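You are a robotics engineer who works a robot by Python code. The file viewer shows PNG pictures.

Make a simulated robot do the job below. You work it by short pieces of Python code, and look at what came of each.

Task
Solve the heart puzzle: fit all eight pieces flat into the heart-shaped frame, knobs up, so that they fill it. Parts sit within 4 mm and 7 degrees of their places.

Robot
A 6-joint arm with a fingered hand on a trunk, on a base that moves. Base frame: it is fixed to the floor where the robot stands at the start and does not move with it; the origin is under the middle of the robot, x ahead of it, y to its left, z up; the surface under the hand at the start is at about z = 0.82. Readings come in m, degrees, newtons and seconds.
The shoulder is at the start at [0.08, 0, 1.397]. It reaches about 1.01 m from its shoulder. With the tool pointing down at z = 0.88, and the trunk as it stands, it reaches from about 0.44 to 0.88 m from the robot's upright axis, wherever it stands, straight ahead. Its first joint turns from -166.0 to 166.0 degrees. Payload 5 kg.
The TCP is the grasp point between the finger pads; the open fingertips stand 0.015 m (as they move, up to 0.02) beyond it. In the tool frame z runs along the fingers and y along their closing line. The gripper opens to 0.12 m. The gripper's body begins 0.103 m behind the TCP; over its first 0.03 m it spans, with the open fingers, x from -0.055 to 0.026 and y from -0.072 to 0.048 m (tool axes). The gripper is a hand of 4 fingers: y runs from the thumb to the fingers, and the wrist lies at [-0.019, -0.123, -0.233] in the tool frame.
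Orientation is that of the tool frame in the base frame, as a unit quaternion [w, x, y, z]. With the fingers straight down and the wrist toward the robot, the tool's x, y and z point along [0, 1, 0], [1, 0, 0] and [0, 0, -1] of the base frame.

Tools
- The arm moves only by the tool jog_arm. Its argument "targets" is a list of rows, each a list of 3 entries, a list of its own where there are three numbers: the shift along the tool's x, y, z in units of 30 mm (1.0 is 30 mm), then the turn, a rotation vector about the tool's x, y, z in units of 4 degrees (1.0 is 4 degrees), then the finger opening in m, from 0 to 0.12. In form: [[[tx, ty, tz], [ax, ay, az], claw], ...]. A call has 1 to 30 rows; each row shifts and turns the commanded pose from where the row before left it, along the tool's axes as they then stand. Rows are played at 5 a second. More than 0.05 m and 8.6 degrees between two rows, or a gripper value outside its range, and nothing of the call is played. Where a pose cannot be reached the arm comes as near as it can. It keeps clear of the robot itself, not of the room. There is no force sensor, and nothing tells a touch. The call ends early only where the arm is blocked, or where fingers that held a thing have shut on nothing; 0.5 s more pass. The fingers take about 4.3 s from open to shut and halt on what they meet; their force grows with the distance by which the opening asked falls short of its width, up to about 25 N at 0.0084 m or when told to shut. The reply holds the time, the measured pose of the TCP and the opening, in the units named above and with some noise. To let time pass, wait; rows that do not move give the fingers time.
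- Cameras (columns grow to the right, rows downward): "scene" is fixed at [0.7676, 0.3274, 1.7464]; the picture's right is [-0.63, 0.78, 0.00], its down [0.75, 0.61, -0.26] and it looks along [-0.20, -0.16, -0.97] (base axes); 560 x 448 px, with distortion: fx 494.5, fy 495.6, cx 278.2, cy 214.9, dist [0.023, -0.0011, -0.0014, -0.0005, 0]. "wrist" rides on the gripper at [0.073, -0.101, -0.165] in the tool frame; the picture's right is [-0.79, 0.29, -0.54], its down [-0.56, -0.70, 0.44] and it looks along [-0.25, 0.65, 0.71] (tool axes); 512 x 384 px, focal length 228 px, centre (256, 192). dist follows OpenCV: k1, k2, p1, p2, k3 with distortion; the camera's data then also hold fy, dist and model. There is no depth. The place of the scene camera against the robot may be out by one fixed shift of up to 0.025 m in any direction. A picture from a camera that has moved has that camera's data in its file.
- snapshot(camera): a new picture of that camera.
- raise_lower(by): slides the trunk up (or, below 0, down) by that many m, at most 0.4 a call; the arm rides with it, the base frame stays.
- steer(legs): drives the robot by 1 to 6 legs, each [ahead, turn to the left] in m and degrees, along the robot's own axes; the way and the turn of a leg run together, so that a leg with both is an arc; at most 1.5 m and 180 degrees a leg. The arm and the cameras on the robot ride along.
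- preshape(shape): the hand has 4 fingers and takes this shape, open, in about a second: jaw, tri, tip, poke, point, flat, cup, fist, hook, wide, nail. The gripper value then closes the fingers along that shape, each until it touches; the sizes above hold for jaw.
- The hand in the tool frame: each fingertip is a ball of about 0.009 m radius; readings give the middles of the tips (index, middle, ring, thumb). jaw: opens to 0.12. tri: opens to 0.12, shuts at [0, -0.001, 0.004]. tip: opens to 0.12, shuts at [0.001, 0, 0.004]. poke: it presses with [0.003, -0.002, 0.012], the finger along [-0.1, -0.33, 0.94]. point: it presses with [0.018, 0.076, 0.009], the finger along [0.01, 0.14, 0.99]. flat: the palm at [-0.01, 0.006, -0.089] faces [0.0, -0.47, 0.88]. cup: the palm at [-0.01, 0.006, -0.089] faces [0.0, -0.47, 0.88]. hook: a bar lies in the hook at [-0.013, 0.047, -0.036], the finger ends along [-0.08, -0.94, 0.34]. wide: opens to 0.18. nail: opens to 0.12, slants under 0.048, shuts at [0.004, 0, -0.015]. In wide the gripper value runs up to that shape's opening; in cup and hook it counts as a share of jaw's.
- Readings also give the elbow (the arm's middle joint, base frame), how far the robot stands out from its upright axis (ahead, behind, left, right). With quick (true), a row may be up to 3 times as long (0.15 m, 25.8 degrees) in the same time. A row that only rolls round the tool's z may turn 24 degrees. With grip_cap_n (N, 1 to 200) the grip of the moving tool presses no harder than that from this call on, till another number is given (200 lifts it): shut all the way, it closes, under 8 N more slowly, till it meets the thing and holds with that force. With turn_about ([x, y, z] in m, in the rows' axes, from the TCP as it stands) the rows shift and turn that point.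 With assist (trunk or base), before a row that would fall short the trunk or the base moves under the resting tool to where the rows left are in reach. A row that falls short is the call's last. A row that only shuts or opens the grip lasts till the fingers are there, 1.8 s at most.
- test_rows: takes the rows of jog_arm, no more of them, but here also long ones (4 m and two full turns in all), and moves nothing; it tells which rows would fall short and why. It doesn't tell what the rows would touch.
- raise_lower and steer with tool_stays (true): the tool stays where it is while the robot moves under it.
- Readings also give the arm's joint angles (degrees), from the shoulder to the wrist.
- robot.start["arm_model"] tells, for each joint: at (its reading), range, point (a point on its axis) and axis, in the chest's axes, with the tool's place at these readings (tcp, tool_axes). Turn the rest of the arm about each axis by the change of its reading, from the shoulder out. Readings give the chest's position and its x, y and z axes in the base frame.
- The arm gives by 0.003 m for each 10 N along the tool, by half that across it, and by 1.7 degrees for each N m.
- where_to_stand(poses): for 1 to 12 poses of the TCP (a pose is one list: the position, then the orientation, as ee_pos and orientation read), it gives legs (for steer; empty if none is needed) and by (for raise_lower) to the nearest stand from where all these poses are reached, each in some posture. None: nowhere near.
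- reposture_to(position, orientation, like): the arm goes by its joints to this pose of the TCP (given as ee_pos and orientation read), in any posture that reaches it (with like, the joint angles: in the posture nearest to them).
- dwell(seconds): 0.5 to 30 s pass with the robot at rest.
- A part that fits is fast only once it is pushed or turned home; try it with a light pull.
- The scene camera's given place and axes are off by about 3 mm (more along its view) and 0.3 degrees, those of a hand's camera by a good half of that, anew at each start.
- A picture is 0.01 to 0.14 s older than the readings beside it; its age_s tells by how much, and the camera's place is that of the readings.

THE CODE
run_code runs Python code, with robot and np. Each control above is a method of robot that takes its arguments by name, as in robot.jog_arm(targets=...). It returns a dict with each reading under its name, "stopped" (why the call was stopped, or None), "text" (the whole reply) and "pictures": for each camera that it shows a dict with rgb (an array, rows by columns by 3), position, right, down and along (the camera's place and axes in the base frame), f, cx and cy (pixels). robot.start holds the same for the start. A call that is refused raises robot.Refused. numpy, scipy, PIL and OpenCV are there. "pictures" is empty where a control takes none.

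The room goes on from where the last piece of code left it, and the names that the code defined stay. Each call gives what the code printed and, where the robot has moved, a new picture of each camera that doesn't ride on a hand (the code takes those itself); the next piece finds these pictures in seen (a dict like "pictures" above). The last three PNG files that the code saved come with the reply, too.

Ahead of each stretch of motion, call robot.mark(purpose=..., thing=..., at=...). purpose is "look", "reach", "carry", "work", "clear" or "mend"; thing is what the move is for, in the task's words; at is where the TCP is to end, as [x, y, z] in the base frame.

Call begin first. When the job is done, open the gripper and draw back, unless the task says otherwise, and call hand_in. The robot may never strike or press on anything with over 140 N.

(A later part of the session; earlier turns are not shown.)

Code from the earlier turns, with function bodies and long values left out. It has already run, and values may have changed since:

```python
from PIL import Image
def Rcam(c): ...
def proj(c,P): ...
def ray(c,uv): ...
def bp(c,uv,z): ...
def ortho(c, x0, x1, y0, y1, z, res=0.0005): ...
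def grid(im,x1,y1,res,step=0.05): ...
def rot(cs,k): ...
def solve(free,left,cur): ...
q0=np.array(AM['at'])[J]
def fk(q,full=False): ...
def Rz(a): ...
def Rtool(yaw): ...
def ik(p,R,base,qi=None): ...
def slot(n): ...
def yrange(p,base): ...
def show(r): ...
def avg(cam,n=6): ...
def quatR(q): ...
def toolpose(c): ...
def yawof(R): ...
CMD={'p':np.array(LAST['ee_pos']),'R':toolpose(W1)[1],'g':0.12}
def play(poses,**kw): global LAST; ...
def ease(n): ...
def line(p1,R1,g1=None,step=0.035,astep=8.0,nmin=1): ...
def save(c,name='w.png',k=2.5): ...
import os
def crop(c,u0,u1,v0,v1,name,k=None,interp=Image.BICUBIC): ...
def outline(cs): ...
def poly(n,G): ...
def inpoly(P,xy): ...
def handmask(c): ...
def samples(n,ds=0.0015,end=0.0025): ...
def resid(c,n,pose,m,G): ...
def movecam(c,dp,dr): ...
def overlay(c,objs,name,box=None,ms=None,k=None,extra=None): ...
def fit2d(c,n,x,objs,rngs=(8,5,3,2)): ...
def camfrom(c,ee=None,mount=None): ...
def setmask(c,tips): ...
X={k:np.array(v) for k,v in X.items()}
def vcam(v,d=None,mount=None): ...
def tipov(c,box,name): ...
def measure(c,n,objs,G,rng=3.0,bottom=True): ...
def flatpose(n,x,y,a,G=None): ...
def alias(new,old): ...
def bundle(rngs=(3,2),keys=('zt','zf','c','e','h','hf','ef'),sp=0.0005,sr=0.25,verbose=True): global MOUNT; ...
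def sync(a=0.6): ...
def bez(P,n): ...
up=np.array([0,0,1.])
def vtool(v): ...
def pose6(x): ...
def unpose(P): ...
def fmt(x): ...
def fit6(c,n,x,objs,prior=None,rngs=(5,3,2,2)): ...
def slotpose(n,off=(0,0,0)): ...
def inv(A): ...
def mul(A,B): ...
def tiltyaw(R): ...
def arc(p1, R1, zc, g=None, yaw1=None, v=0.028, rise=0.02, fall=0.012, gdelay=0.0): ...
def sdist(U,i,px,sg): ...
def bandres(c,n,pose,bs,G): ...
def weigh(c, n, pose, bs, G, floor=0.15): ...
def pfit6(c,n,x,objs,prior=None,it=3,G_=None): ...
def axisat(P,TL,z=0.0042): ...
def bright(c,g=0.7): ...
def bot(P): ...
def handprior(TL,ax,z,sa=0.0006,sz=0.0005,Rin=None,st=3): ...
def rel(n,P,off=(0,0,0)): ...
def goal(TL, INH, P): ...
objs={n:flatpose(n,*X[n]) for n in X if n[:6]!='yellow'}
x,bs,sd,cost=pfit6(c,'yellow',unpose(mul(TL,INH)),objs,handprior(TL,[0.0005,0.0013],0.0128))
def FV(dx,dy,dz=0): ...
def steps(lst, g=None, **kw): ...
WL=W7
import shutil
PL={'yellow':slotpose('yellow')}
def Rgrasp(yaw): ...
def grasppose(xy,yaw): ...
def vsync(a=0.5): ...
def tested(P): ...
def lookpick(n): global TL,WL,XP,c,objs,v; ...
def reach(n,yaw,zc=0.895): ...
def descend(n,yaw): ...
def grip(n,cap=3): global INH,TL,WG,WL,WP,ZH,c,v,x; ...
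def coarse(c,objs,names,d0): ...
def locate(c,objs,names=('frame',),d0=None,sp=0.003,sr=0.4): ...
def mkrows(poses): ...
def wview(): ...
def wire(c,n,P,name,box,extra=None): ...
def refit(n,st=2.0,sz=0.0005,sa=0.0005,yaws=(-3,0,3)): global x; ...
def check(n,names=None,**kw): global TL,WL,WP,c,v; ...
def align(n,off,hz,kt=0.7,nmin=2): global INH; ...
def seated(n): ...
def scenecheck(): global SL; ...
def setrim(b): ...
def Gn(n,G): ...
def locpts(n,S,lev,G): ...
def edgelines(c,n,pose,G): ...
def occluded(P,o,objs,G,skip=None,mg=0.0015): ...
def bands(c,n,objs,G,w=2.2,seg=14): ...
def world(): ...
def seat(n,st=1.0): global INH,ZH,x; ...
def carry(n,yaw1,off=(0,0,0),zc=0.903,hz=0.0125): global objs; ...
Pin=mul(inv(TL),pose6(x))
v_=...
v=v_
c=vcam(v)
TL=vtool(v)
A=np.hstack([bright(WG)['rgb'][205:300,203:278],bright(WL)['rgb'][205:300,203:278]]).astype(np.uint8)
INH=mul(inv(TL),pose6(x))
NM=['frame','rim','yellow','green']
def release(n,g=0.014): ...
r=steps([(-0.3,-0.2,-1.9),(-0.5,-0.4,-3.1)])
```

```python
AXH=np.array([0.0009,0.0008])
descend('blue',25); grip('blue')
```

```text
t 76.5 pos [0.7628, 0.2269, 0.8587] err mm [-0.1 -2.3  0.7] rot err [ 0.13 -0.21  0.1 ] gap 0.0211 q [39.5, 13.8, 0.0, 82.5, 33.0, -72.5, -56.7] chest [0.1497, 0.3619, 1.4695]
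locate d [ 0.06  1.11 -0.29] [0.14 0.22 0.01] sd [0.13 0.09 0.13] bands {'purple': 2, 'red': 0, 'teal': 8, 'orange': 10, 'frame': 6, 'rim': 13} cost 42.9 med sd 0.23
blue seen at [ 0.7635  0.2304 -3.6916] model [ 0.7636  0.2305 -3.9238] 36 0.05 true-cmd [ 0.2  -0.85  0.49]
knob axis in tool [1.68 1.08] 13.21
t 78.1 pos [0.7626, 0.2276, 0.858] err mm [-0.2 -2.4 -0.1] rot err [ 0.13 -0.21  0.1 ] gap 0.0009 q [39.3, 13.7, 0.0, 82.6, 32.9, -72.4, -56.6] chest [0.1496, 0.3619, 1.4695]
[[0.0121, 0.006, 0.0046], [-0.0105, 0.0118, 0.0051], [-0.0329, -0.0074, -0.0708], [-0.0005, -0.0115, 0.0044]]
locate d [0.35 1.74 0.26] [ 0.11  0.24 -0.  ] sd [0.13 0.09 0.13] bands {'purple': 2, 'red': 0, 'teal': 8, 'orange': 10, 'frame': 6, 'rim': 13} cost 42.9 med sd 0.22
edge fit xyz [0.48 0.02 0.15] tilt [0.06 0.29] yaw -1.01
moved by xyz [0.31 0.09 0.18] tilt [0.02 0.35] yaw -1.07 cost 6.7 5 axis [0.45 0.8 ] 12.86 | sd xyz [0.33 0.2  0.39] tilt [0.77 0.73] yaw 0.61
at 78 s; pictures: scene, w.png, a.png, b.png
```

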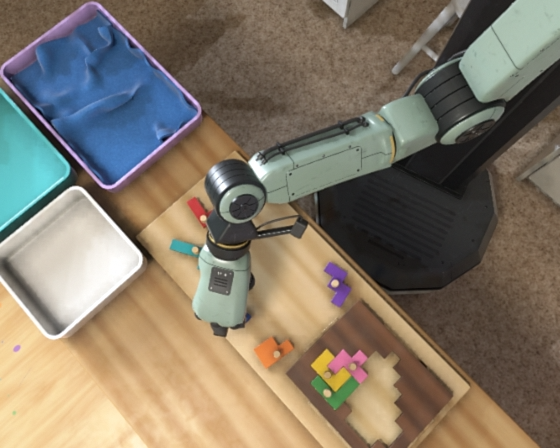

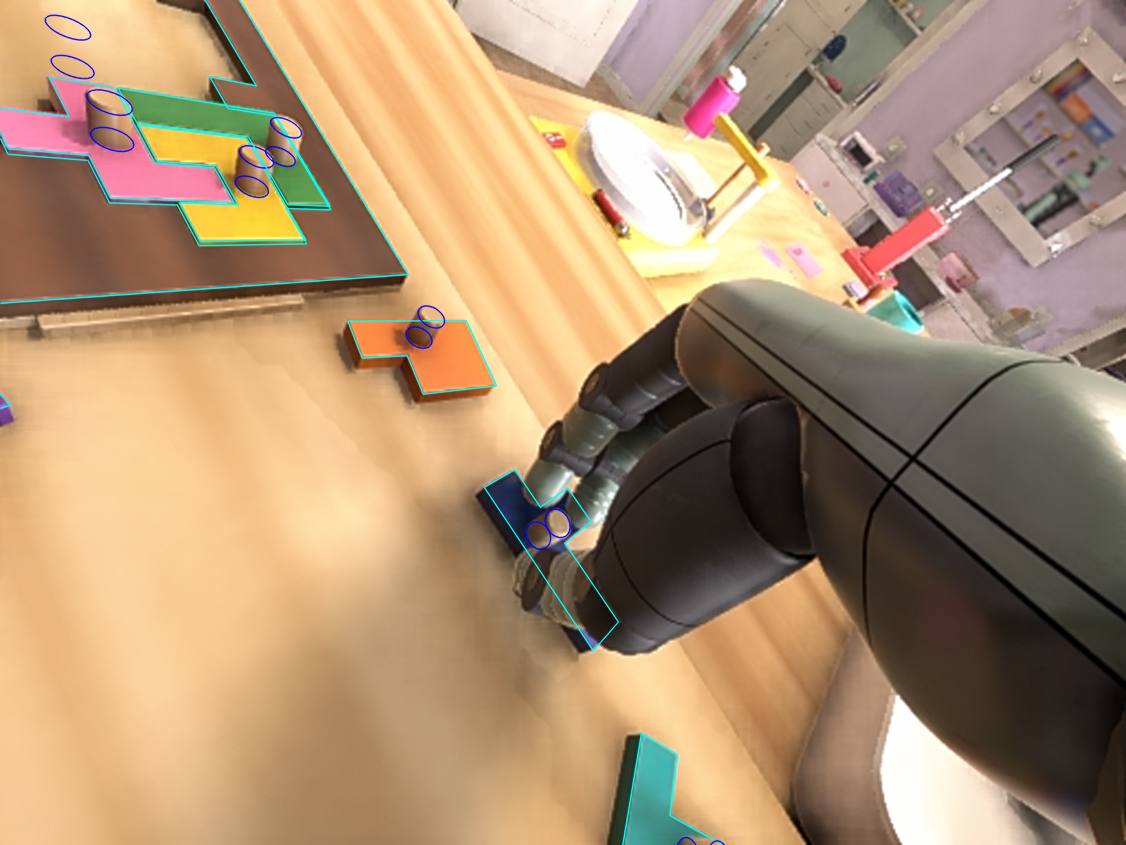

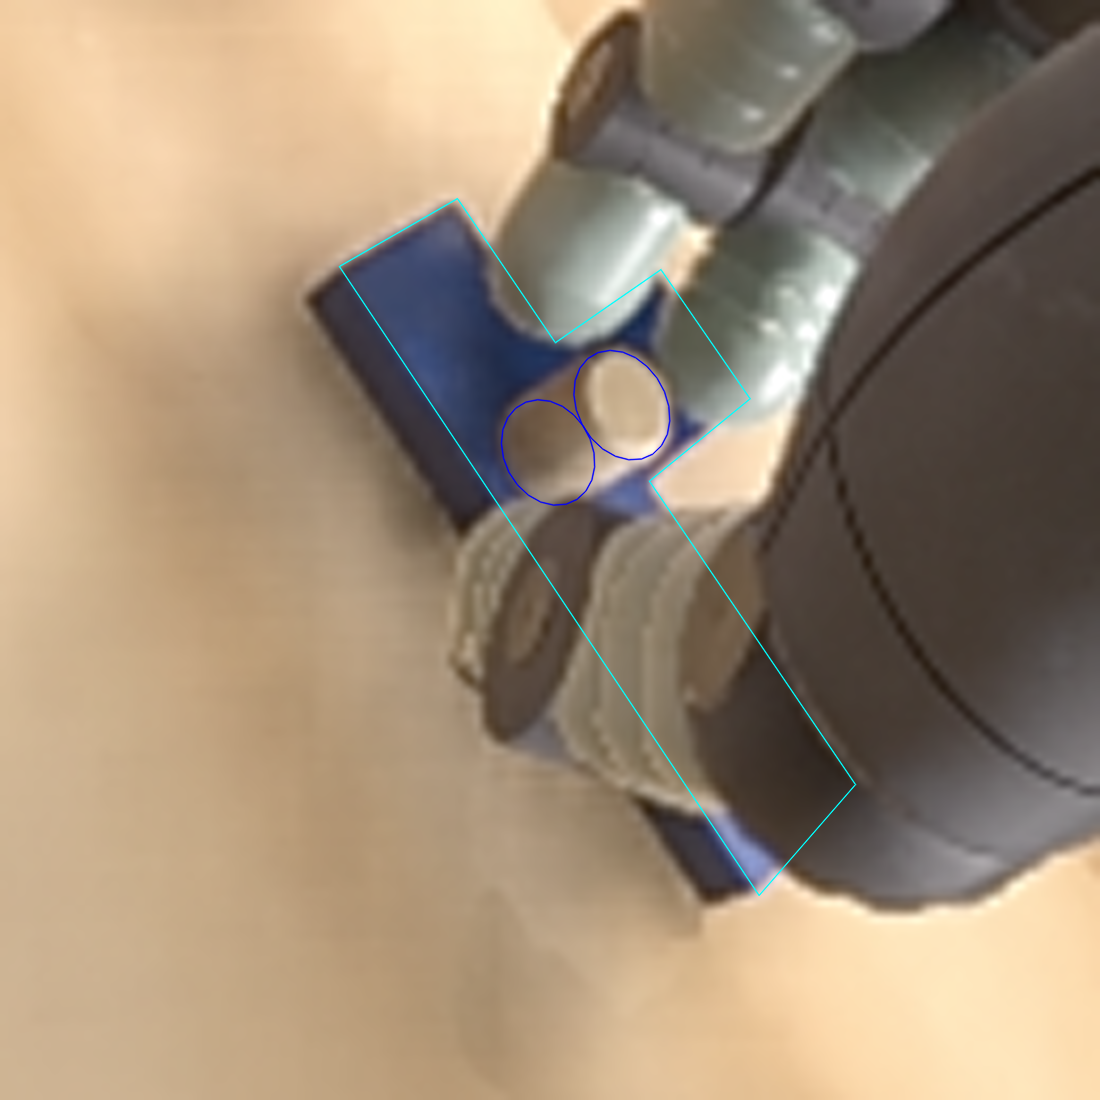

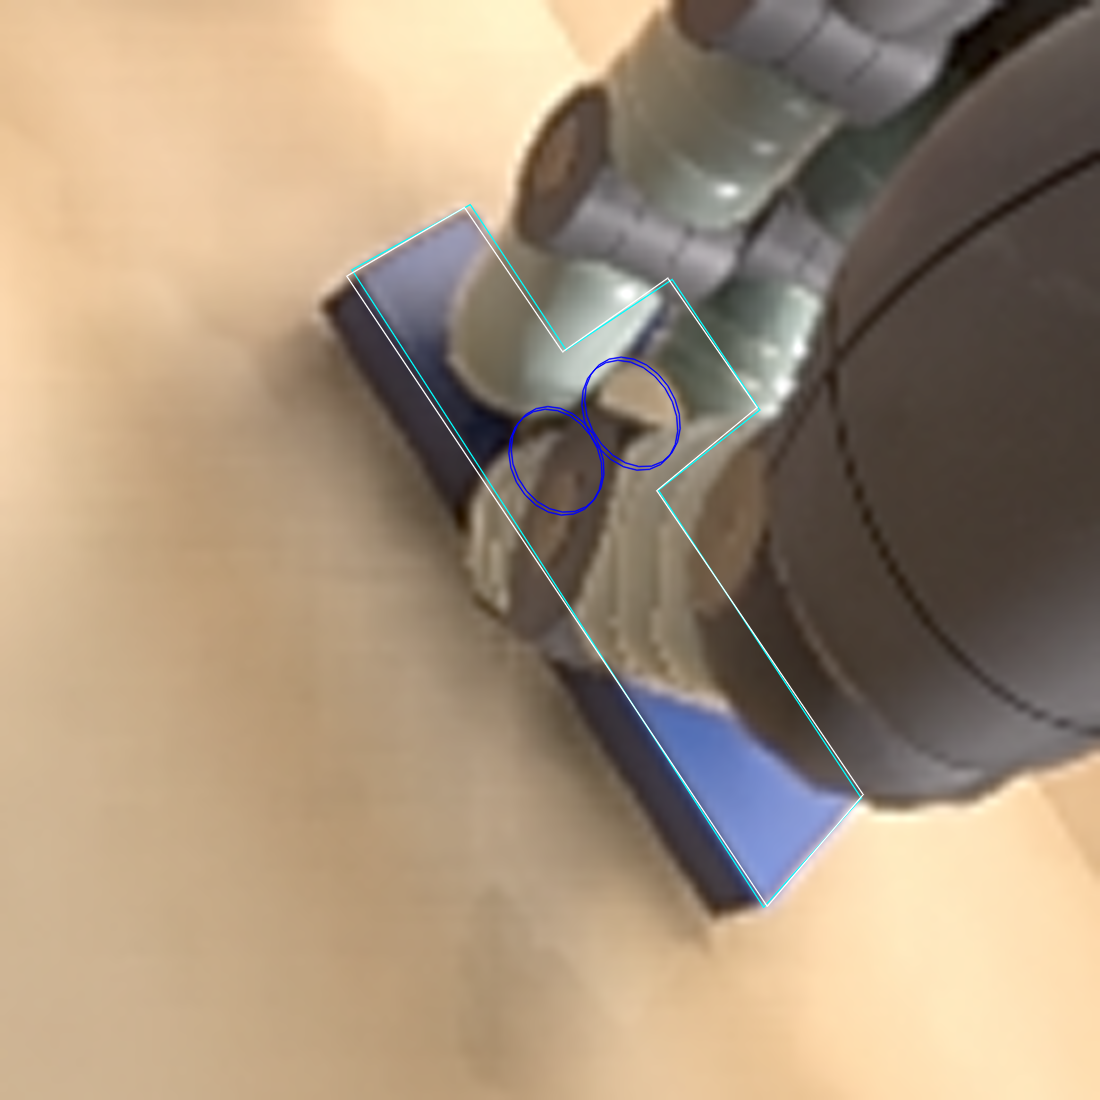

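```python
carry('blue',-68,(-0.0015,0.0015,0))
```

```text
place yaw (array([-0.05412725, -0.02377506]), np.float64(-67.39941762103513))
test: every row is in reach
fingertips at the last pose, as now bent (base frame): [[0.775, 0.502, 0.869], [0.756, 0.489, 0.87], [0.726, 0.502, 0.944], [0.757, 0.515, 0.869]]
t 81.9 pos [0.762, 0.5051, 0.8743] err mm [ 4.   1.8 -0.7] rot err [-0.29 -0.37  0.03] gap 0.0006 q [-16.9, 20.8, 0.0, 74.7, -41.0, -97.4, 90.7] chest [0.1497, 0.3622, 1.4695]
[[0.0121, 0.006, 0.0046], [-0.0109, 0.0114, 0.0059], [-0.0329, -0.0074, -0.0708], [-0.0005, -0.0115, 0.0044]]
locate d [-0.77  0.32 -0.99] [-0.08 -0.07  0.09] sd [0.13 0.12 0.27] bands {'frame': 24, 'rim': 15} cost 46.3 med sd 0.23
rigid xyz [-1.17  1.43 11.  ] tilt [-0.31 -0.48] yaw 0.12  true-cmd [ 0.22 -0.03 -1.51] [-0.37 -0.43  0.12]
edge  xyz [-1.32  1.28 11.34] tilt [ 0.78 -0.15] yaw -3.46
photo xyz [-1.21  1.27 11.17] tilt [ 0.63 -0.69] yaw -3.23 cost 8.2 5 axis [0.24 1.03] 12.7 | sd xyz [0.28 0.32 0.39] tilt [1.43 1.24] yaw 0.94
at 82 s; pictures: scene, a.png, b.png, w.png
```

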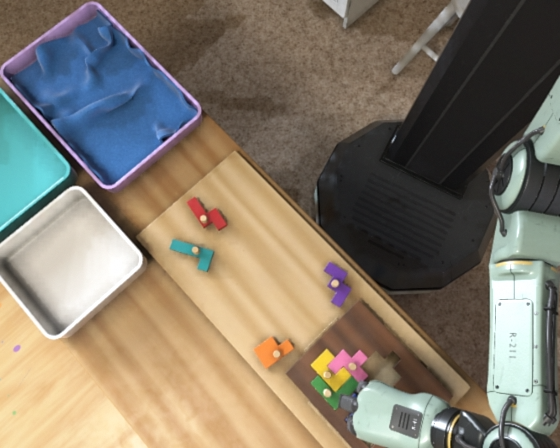

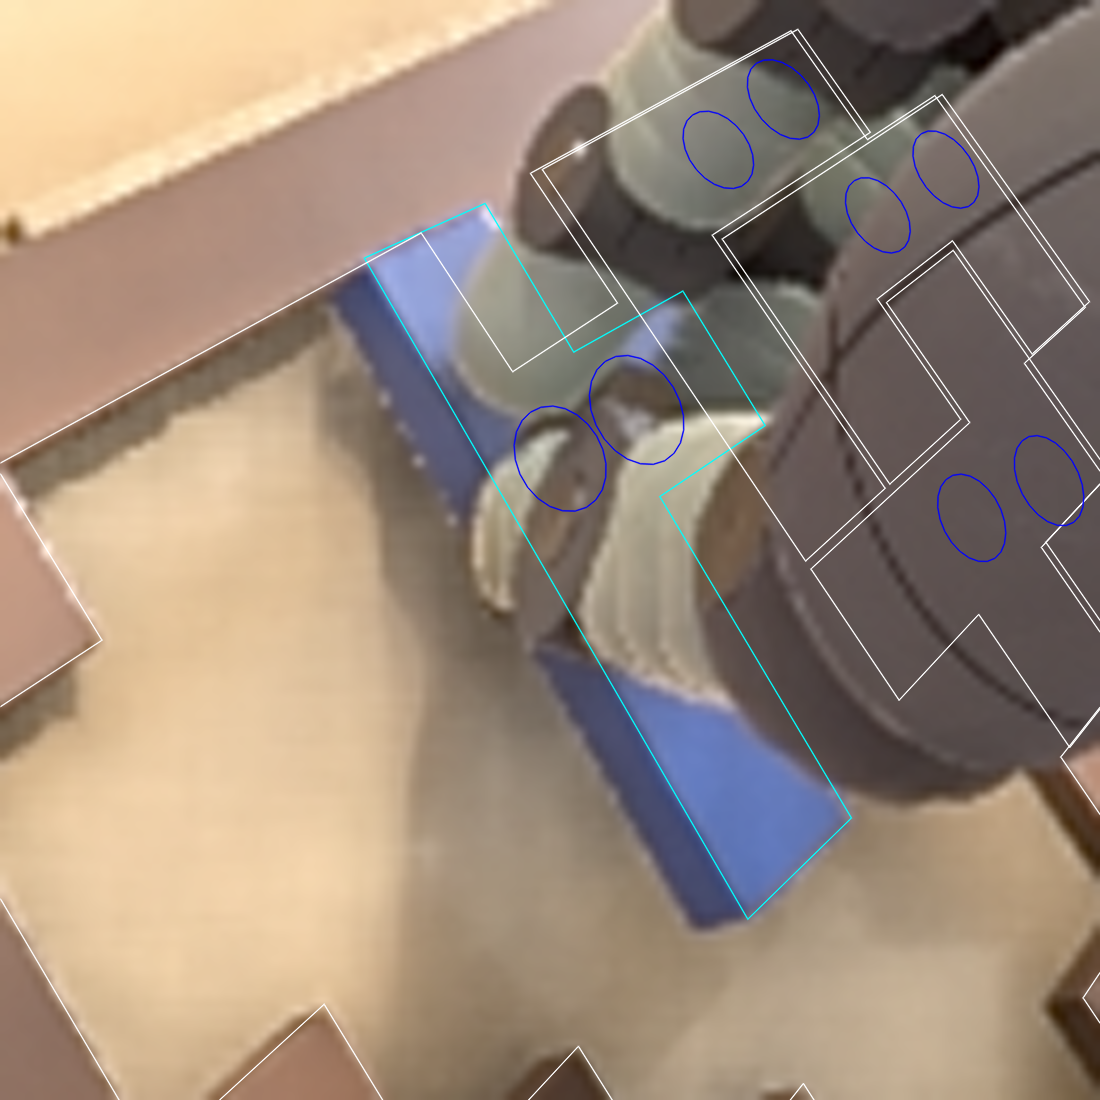

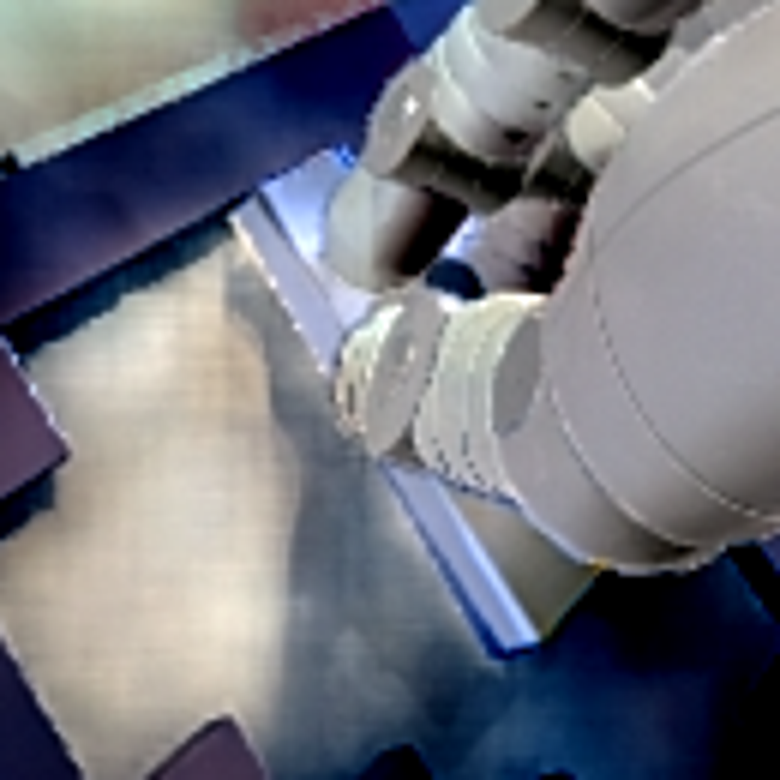

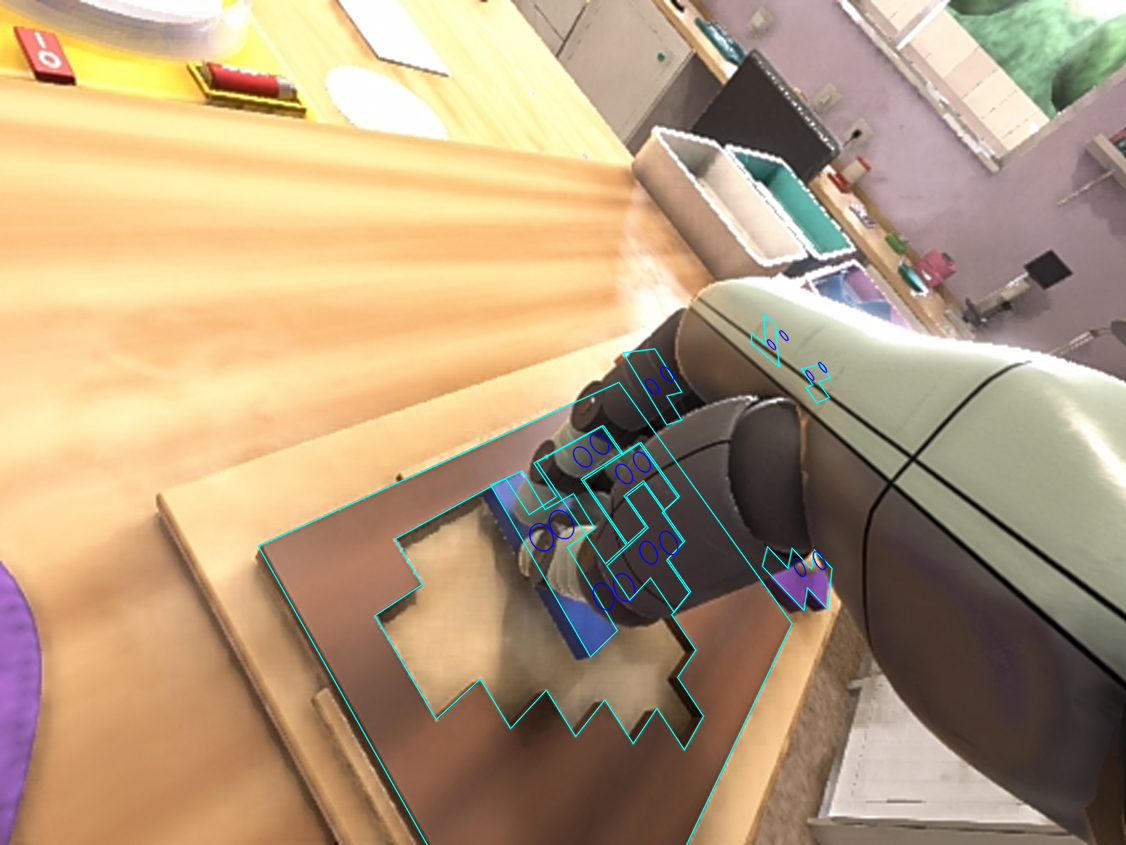

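```python
NM=['frame','rim']; INH=mul(inv(TL),pose6(x))
r=steps([(0,0.1,-1.2,2.5),(0,0.1,-3,3.3),(0,0.1,-6,3.3),(0.5,-0.5,-8.3,3.3),(0.7,-0.7,-9.3,3.3)]); check('blue',NM)
```

```text
t 83.1 pos [0.7629, 0.5046, 0.8663] err mm [4.3 2.1 0.6] rot err [-0.3  -0.4   0.01] gap 0.0006 q [-16.7, 19.6, 0.0, 75.0, -40.9, -94.6, 88.6] chest [0.1496, 0.362, 1.4695]
locate d [-0.81 -0.15 -1.54] [-0.04 -0.04  0.1 ] sd [0.1  0.11 0.24] bands {'frame': 27, 'rim': 14} cost 48.9 med sd 0.23
rigid xyz [-0.08  0.48  2.71] tilt [ 0.73 -0.36] yaw -0.05  true-cmd [ 0.63 -0.23 -0.76] [-0.34 -0.44  0.11]
edge  xyz [-0.01  0.46  2.74] tilt [ 1.06 -0.7 ] yaw 0.26
photo xyz [-0.05  0.42  2.65] tilt [ 0.63 -0.8 ] yaw 0.30 cost 7.8 5 axis [0.17 1.05] 12.67 | sd xyz [0.27 0.35 0.38] tilt [1.7  1.19] yaw 0.91
at 83 s; pictures: scene, a.png, b.png
```

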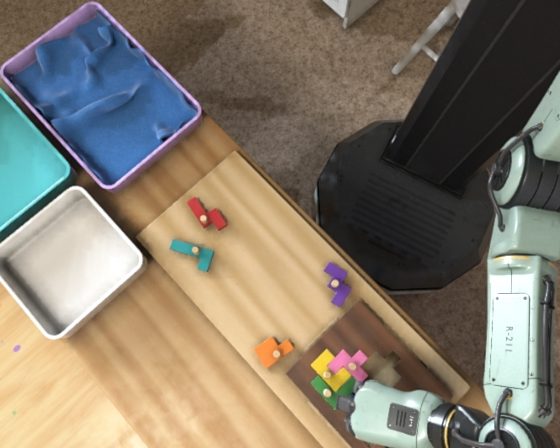

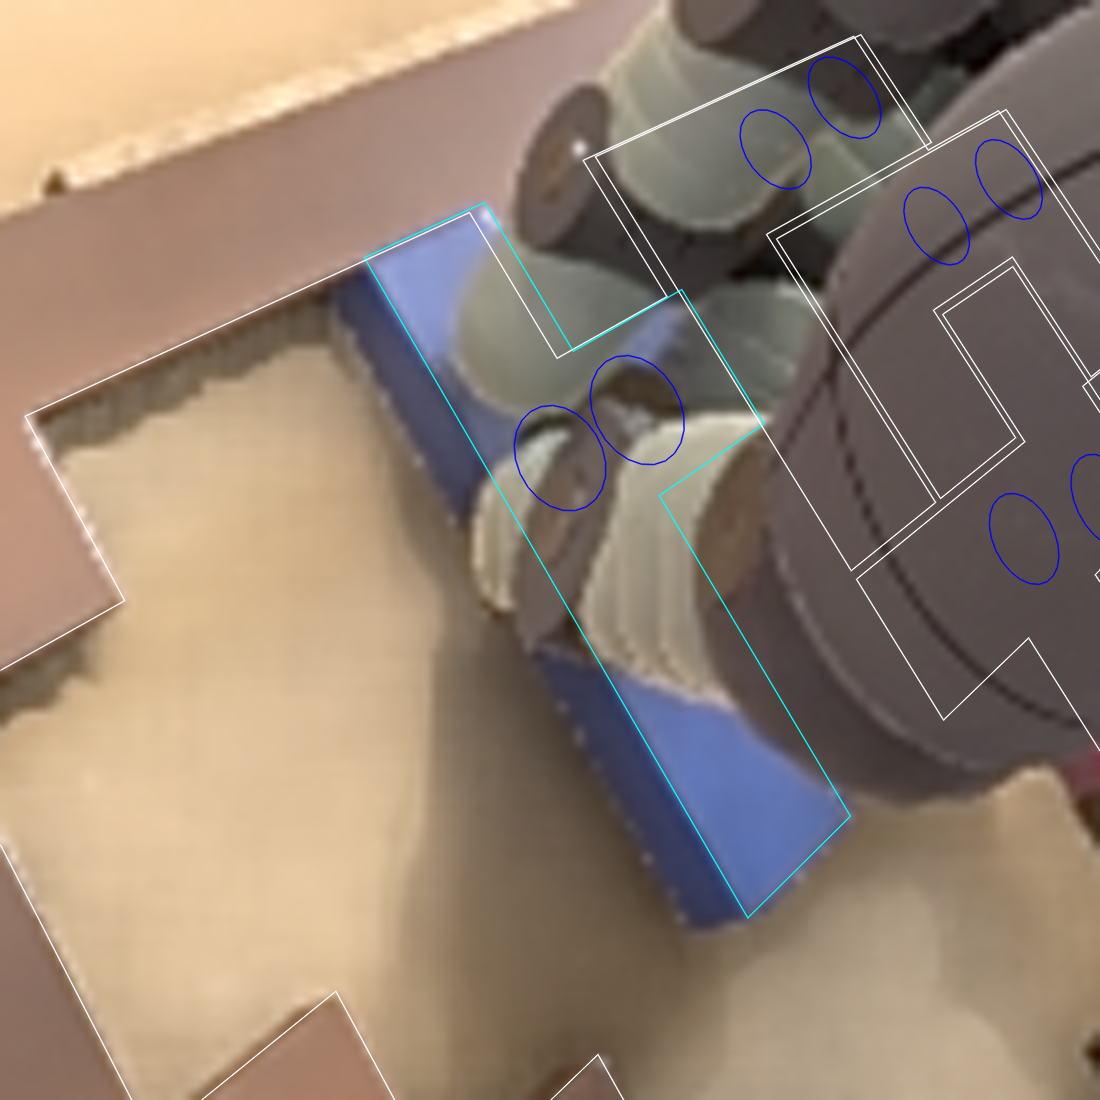

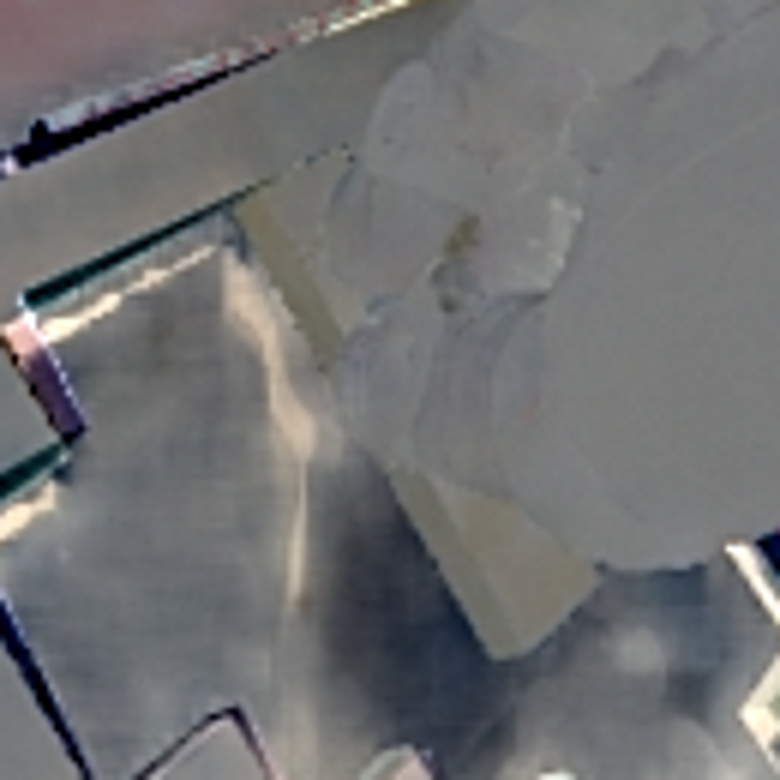

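```python
r=steps([(0.3,-0.3,-1.6,-0.15),(0.4,-0.45,-2.7,-0.2)]); release('blue')
def flatfit(n):
    x0=unpose(slotpose(n)); pr=lambda x:np.r_[(x[2]-x0[2])/0.0001,x[3:5]/0.001]
    xe=fit6(c,n,x0,objs,pr,rngs=(3,2,2))[0]; xp=pfit6(c,n,xe,objs,pr)[0]; print('flat edge',fmt(rel(n,pose6(xe))),'\nflat photo',fmt(rel(n,pose6(xp)))); return pose6((xe+xp)/2)
PB=flatfit('blue')
```

```text
t 84.2 pos [0.7621, 0.5037, 0.8626] err mm [ 3.2  1.7 -0.4] rot err [-0.3  -0.4   0.21] gap 0.0006 q [-16.7, 19.6, 0.0, 74.6, -40.9, -94.2, 88.9] chest [0.1493, 0.362, 1.4695]
t 85.5 pos [0.7625, 0.5035, 0.8616] err mm [ 3.6  1.5 -1.4] rot err [-0.3  -0.4   0.21] gap 0.0137 q [-16.7, 19.6, 0.0, 74.4, -40.9, -94.1, 89.0] chest [0.1496, 0.3621, 1.4694]
locate d [-0.67  1.35 -0.5 ] [-0.13  0.06  0.28] sd [0.1  0.1  0.25] bands {'frame': 28, 'rim': 14} cost 50.7 med sd 0.25
rigid xyz [-0.41  0.82 -0.96] tilt [ 0.63 -0.27] yaw 0.13  true-cmd [ 0.04  0.66 -1.72] [-0.43 -0.34  0.49]
edge  xyz [-1.06 -0.11 -0.32] tilt [1.13 0.45] yaw 0.02
photo xyz [-0.86 -0.07 -0.45] tilt [0.83 0.1 ] yaw 0.31 cost 7.8 5 axis [-0.62  1.57] 12.13 | sd xyz [0.28 0.49 0.66] tilt [1.35 1.64] yaw 1.24
flat edge xyz [0.46 0.01 0.  ] tilt [0. 0.] yaw 0.37 
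flat photo xyz [-0.9   0.19 -0.  ] tilt [ 0. -0.] yaw 0.42
at 86 s; pictures: scene, a.png, b.png
```

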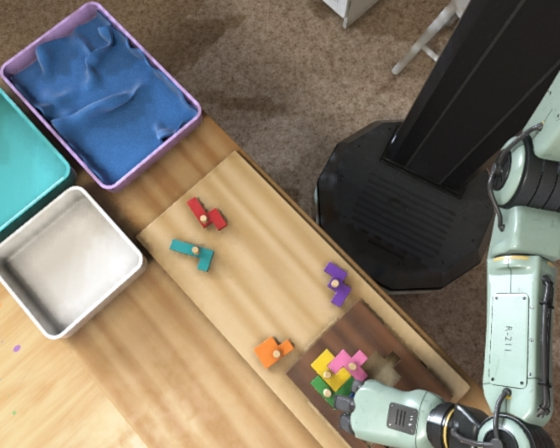

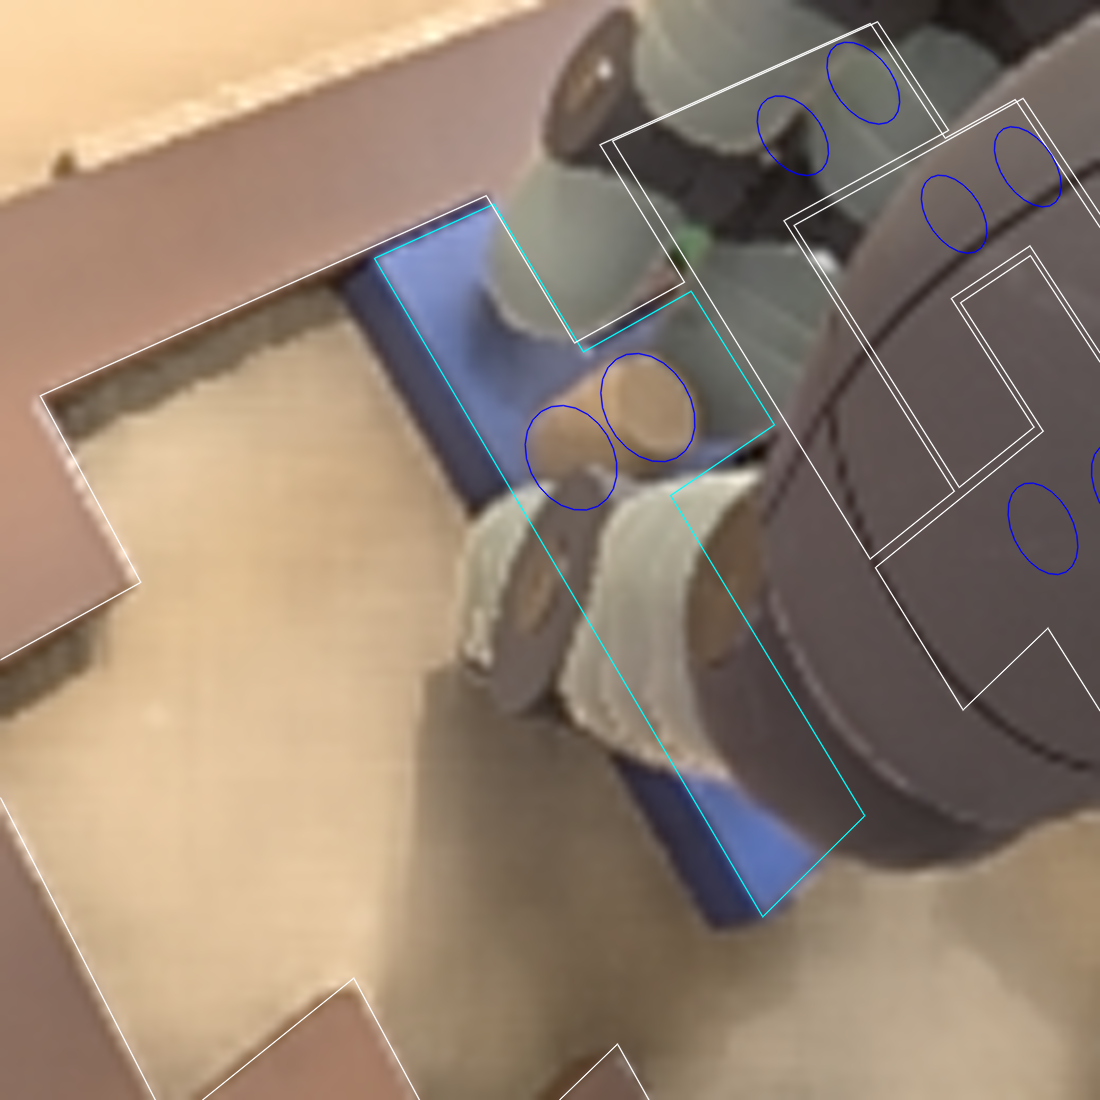

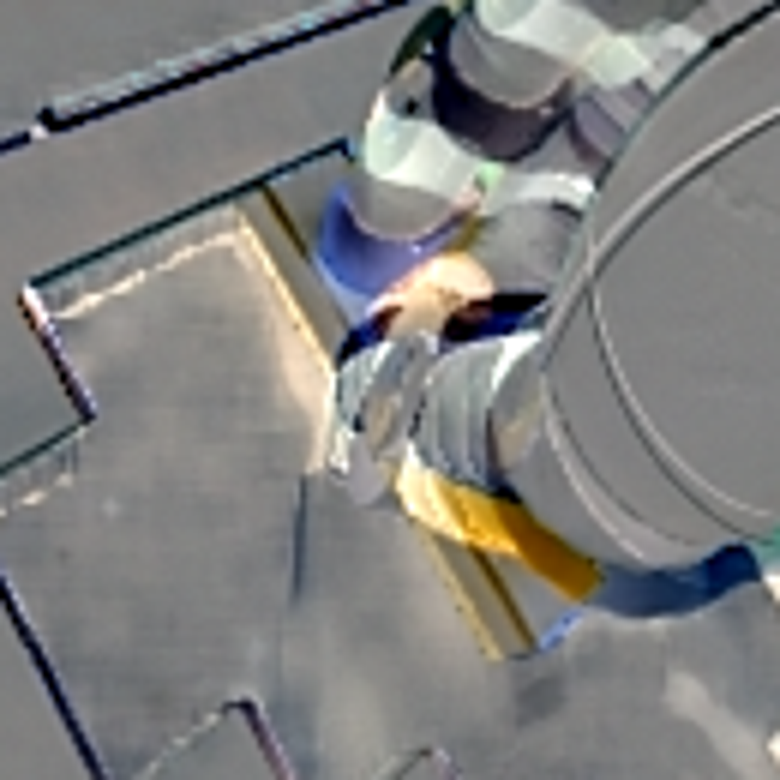

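```python
robot.mark(purpose='work',thing='blue piece',at=(CMD['p']+FV(1.2,0,0)).tolist())
a,z=axisat(pose6(x),TL); dd=np.r_[a[:2]-[0.0008,0.0009],0]; print(dd, CMD['R']@dd)
p1=CMD['p']+CMD['R']@dd+up*0.0006
r=play([(p1,CMD['R'],0.014),(p1,CMD['R'],0.0),(p1+FV(0.8,0),CMD['R'],0.0),(p1+FV(1.3,0),CMD['R'],0.0)]); print(r['fingertips'])
INH=mul(inv(TL),pose6(x)); INH=(INH[0]-dd+[0,0,0.0003],INH[1])
check('blue',NM,sz=0.001,sa=0.001); PB=flatfit('blue')
```

```text
[-0.00149734  0.00066236  0.        ] [-0.00106246 -0.00124519  0.00003741]
t 87.1 pos [0.7618, 0.5032, 0.8614] err mm [ 2.6  2.6 -2.2] rot err [-0.33 -0.29  0.21] gap 0.0006 q [-16.6, 19.6, 0.0, 74.6, -40.9, -94.2, 88.8] chest [0.1495, 0.3621, 1.4695]
[[0.0101, 0.0102, 0.0048], [-0.0108, 0.0101, 0.0048], [-0.0324, -0.0067, -0.0715], [-0.0004, -0.0116, 0.0036]]
locate d [0.08 0.17 0.49] [-0.1  -0.08  0.15] sd [0.09 0.1  0.22] bands {'frame': 29, 'rim': 14} cost 50.1 med sd 0.21
rigid xyz [ 0.18 -0.19  0.07] tilt [0.99 0.25] yaw 0.03  true-cmd [-0.15  0.6  -1.57] [-0.43 -0.37  0.35]
edge  xyz [0.4  0.14 0.18] tilt [ 0.88 -0.26] yaw -1.21
photo xyz [ 0.32 -0.14 -0.38] tilt [ 0.89 -0.14] yaw -1.31 cost 8.0 5 axis [0.91 0.92] 12.82 | sd xyz [0.35 0.51 0.67] tilt [1.58 1.51] yaw 1.15
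flat edge xyz [ 0.4  -0.06  0.  ] tilt [ 0. -0.] yaw -1.37 
flat photo xyz [ 0.51  0.05 -0.  ] tilt [ 0. -0.] yaw -1.38
at 87 s; pictures: scene, a.png, b.png
```

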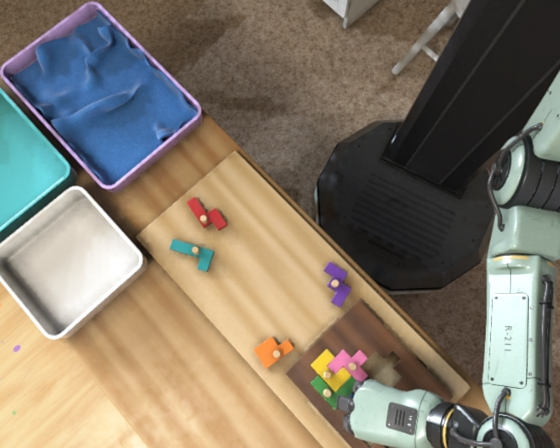

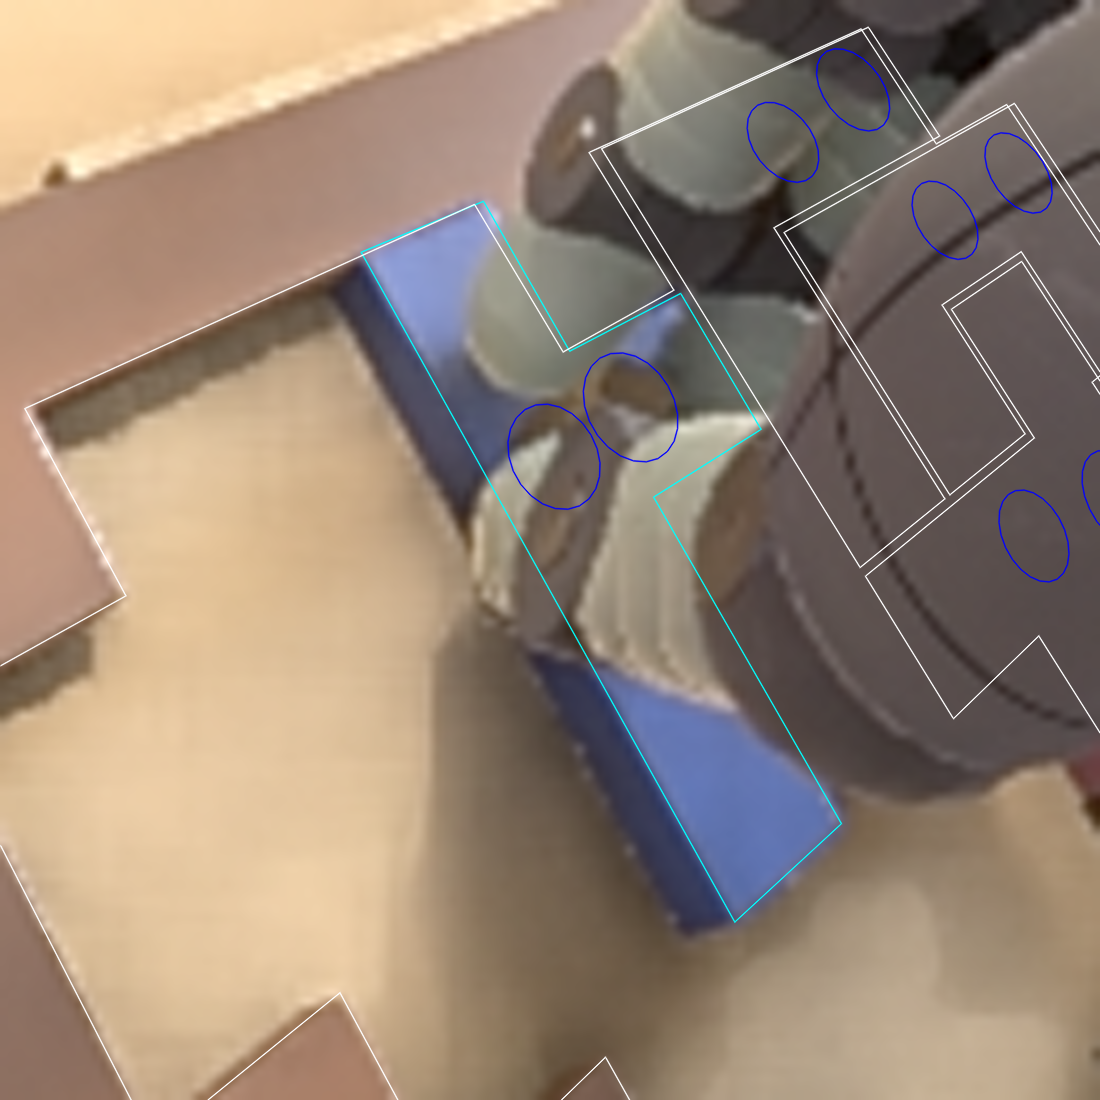

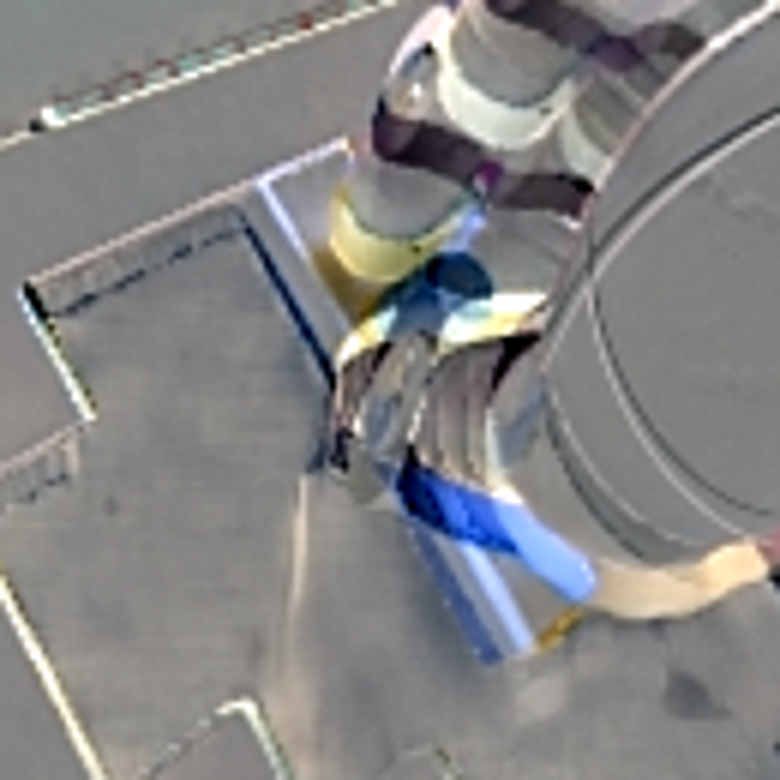

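```python
INH=mul(inv(TL),PB)
r=steps([(0,-0.05,0,1.5)]); release('blue'); PB=flatfit('blue')
```

```text
t 87.6 pos [0.7616, 0.5032, 0.8614] err mm [ 2.5  2.6 -2.2] rot err [-0.31 -0.38 -0.23] gap 0.0006 q [-16.6, 19.2, 0.0, 75.2, -40.9, -93.7, 87.8] chest [0.1495, 0.3621, 1.4695]
t 89.0 pos [0.7619, 0.5032, 0.8613] err mm [ 2.8  2.6 -2.3] rot err [-0.28 -0.49 -0.23] gap 0.013 q [-16.6, 19.2, 0.0, 75.2, -40.9, -93.6, 87.9] chest [0.1496, 0.3621, 1.4695]
locate d [0.21 0.8  0.88] [-0.11  0.13  0.26] sd [0.1  0.1  0.25] bands {'frame': 28, 'rim': 14} cost 52.1 med sd 0.25
rigid xyz [0.66 0.69 0.29] tilt [0.02 0.02] yaw -0.20  true-cmd [ 0.15  1.27 -1.28] [-0.4  -0.36  0.03]
edge  xyz [0.49 0.86 0.45] tilt [ 0.74 -0.1 ] yaw -0.86
photo xyz [0.47 0.77 0.14] tilt [0.63 0.01] yaw -0.91 cost 7.2 5 axis [1.02 0.69] 12.58 | sd xyz [0.33 0.48 0.66] tilt [1.36 1.56] yaw 1.17
flat edge xyz [0.45 0.47 0.01] tilt [0. 0.] yaw -0.92 
flat photo xyz [ 0.39  0.63 -0.  ] tilt [ 0. -0.] yaw -0.86
at 89 s; pictures: scene, a.png, b.png
```

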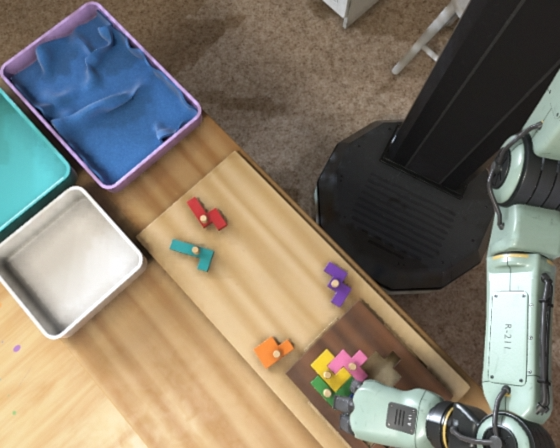

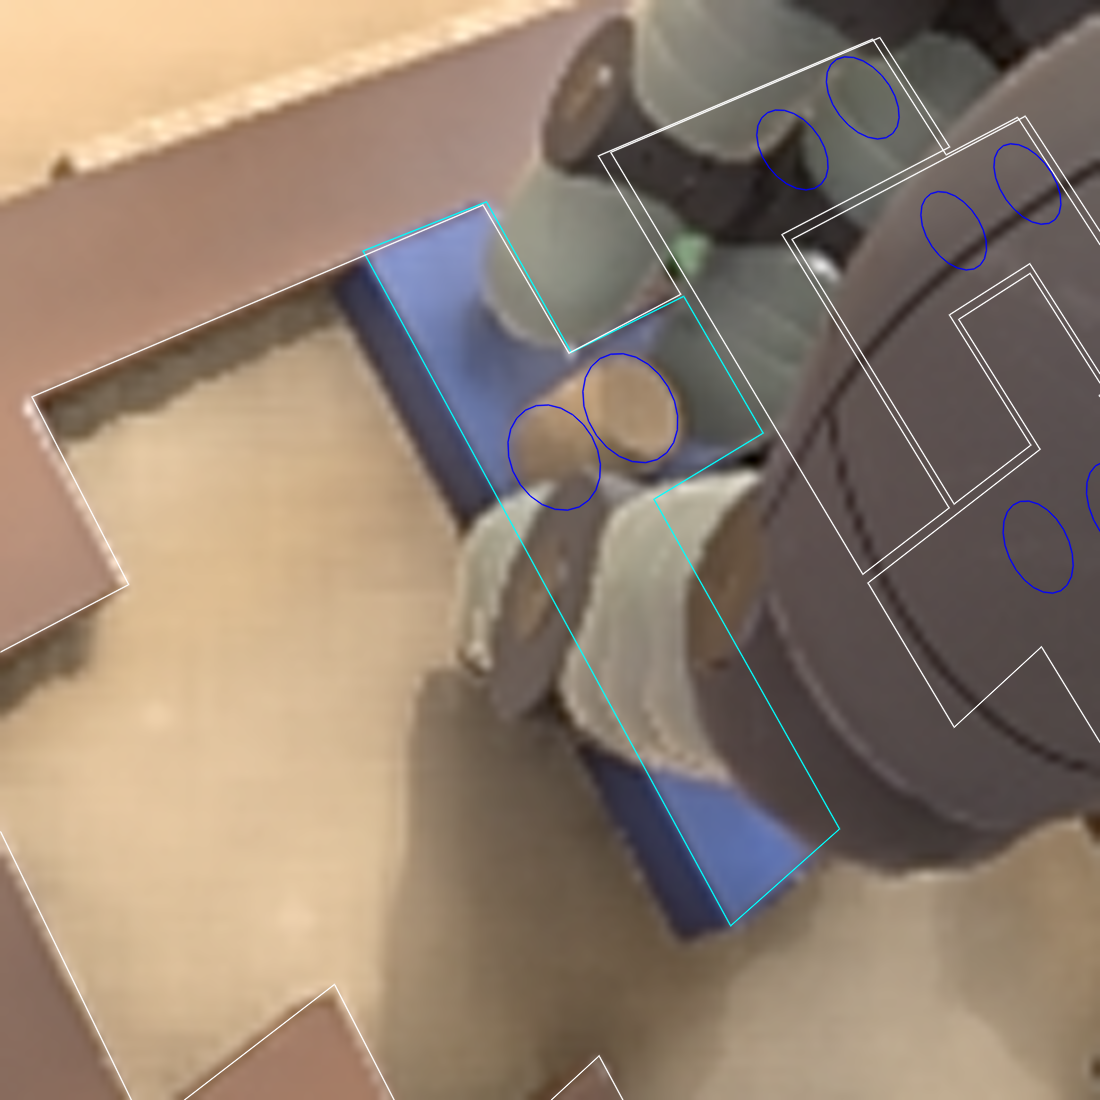

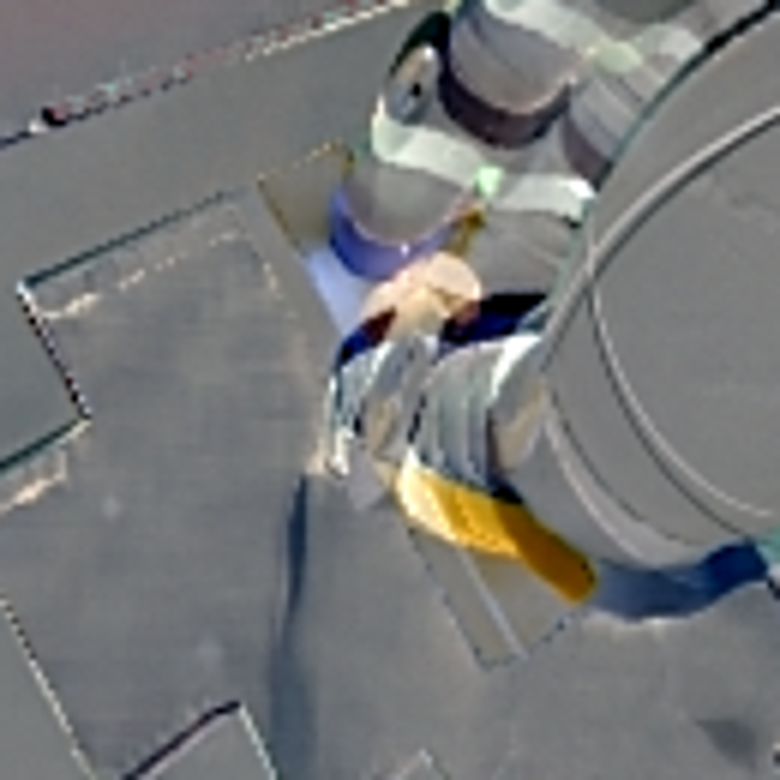

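```python
PL['blue']=PB; AXH=np.array([0.0011,0.0008])
BASE=(0.1496,0.362,11.15,1.47)
def feas(xy,yaw,zs=(0.858,0.88,0.903)):
    q=q0
    for y in np.linspace(0,yaw,6): q,e=ik([*xy[:2],zs[0]],Rgrasp(y),BASE,q)
    return [(ik([*xy[:2],z],Rgrasp(yaw),BASE,q)[0][[2,4]].round().tolist(),round(ik([*xy[:2],z],Rgrasp(yaw),BASE,q)[1]*1e3,1)) for z in zs]
for n,ys in(('red',(110,115,120)),('purple',(80,88)),('orange',(-66,82))):
    for y in ys: print(n,'place',y,feas(slotpose(n)[0],y))
for n,ys in(('purple',(-78,-84)),('orange',(102,108,-107))):
    for y in ys: print(n,'pick',y,feas(X[n],y))
reach('red',14); scenecheck()
```

```text
red place 110 [([69.0, -105.0], np.float64(0.0)), ([73.0, -108.0], np.float64(0.0)), ([77.0, -111.0], np.float64(0.0))]
red place 115 [([67.0, -107.0], np.float64(0.0)), ([71.0, -110.0], np.float64(0.0)), ([75.0, -113.0], np.float64(0.0))]
red place 120 [([64.0, -109.0], np.float64(0.0)), ([68.0, -112.0], np.float64(0.0)), ([72.0, -115.0], np.float64(0.0))]
purple place 80 [([88.0, -90.0], np.float64(0.0)), ([92.0, -93.0], np.float64(0.0)), ([95.0, -96.0], np.float64(0.0))]
purple place 88 [([85.0, -94.0], np.float64(0.0)), ([88.0, -97.0], np.float64(0.0)), ([92.0, -100.0], np.float64(0.0))]
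orange place -66 [([68.0, -96.0], np.float64(0.0)), ([72.0, -99.0], np.float64(0.0)), ([75.0, -101.0], np.float64(0.0))]
orange place 82 [([68.0, -84.0], np.float64(0.0)), ([72.0, -87.0], np.float64(0.0)), ([76.0, -90.0], np.float64(0.0))]
purple pick -78 [([104.0, -99.0], np.float64(0.0)), ([107.0, -102.0], np.float64(0.0)), ([110.0, -105.0], np.float64(0.0))]
purple pick -84 [([102.0, -103.0], np.float64(0.0)), ([105.0, -106.0], np.float64(0.0)), ([108.0, -109.0], np.float64(0.0))]
orange pick 102 [([39.0, -99.0], np.float64(0.0)), ([46.0, -103.0], np.float64(0.0)), ([51.0, -107.0], np.float64(0.0))]
orange pick 108 [([32.0, -99.0], np.float64(0.0)), ([40.0, -104.0], np.float64(0.0)), ([46.0, -108.0], np.float64(0.0))]
orange pick -107 [([57.0, -104.0], np.float64(0.0)), ([62.0, -108.0], np.float64(0.0)), ([66.0, -111.0], np.float64(0.0))]
test: every row is in reach
fingertips at the last pose, as now bent (base frame): [[0.689, 0.094, 0.875], [0.694, 0.073, 0.875], [0.672, 0.046, 0.945], [0.66, 0.075, 0.874]]
t 93.7 pos [0.6772, 0.0797, 0.8794] err mm [ 0.4 -0.8 -0.9] rot err [ 0.32 -0.23 -0.1 ] gap 0.0217 q [58.6, 13.7, 0.0, 86.2, 35.3, -80.2, -61.3] chest [0.1496, 0.362, 1.4695]
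locate d [-1.04  1.4   1.17] [-0.14 -0.03 -0.08] sd [0.75 0.25 0.83] bands {'purple': 0, 'teal': 5, 'orange': 9, 'frame': 0, 'rim': 7} cost 24.5 med sd 0.23
red seen at [  0.6775   0.0816 -16.3092] model [  0.6776   0.0818 -16.1848] 78 0.08 true-cmd [-0.59  0.43  0.36]
knob axis in tool [0.37 1.18] 35.34
at 94 s; pictures: scene, w.png, a.png, s.png
```

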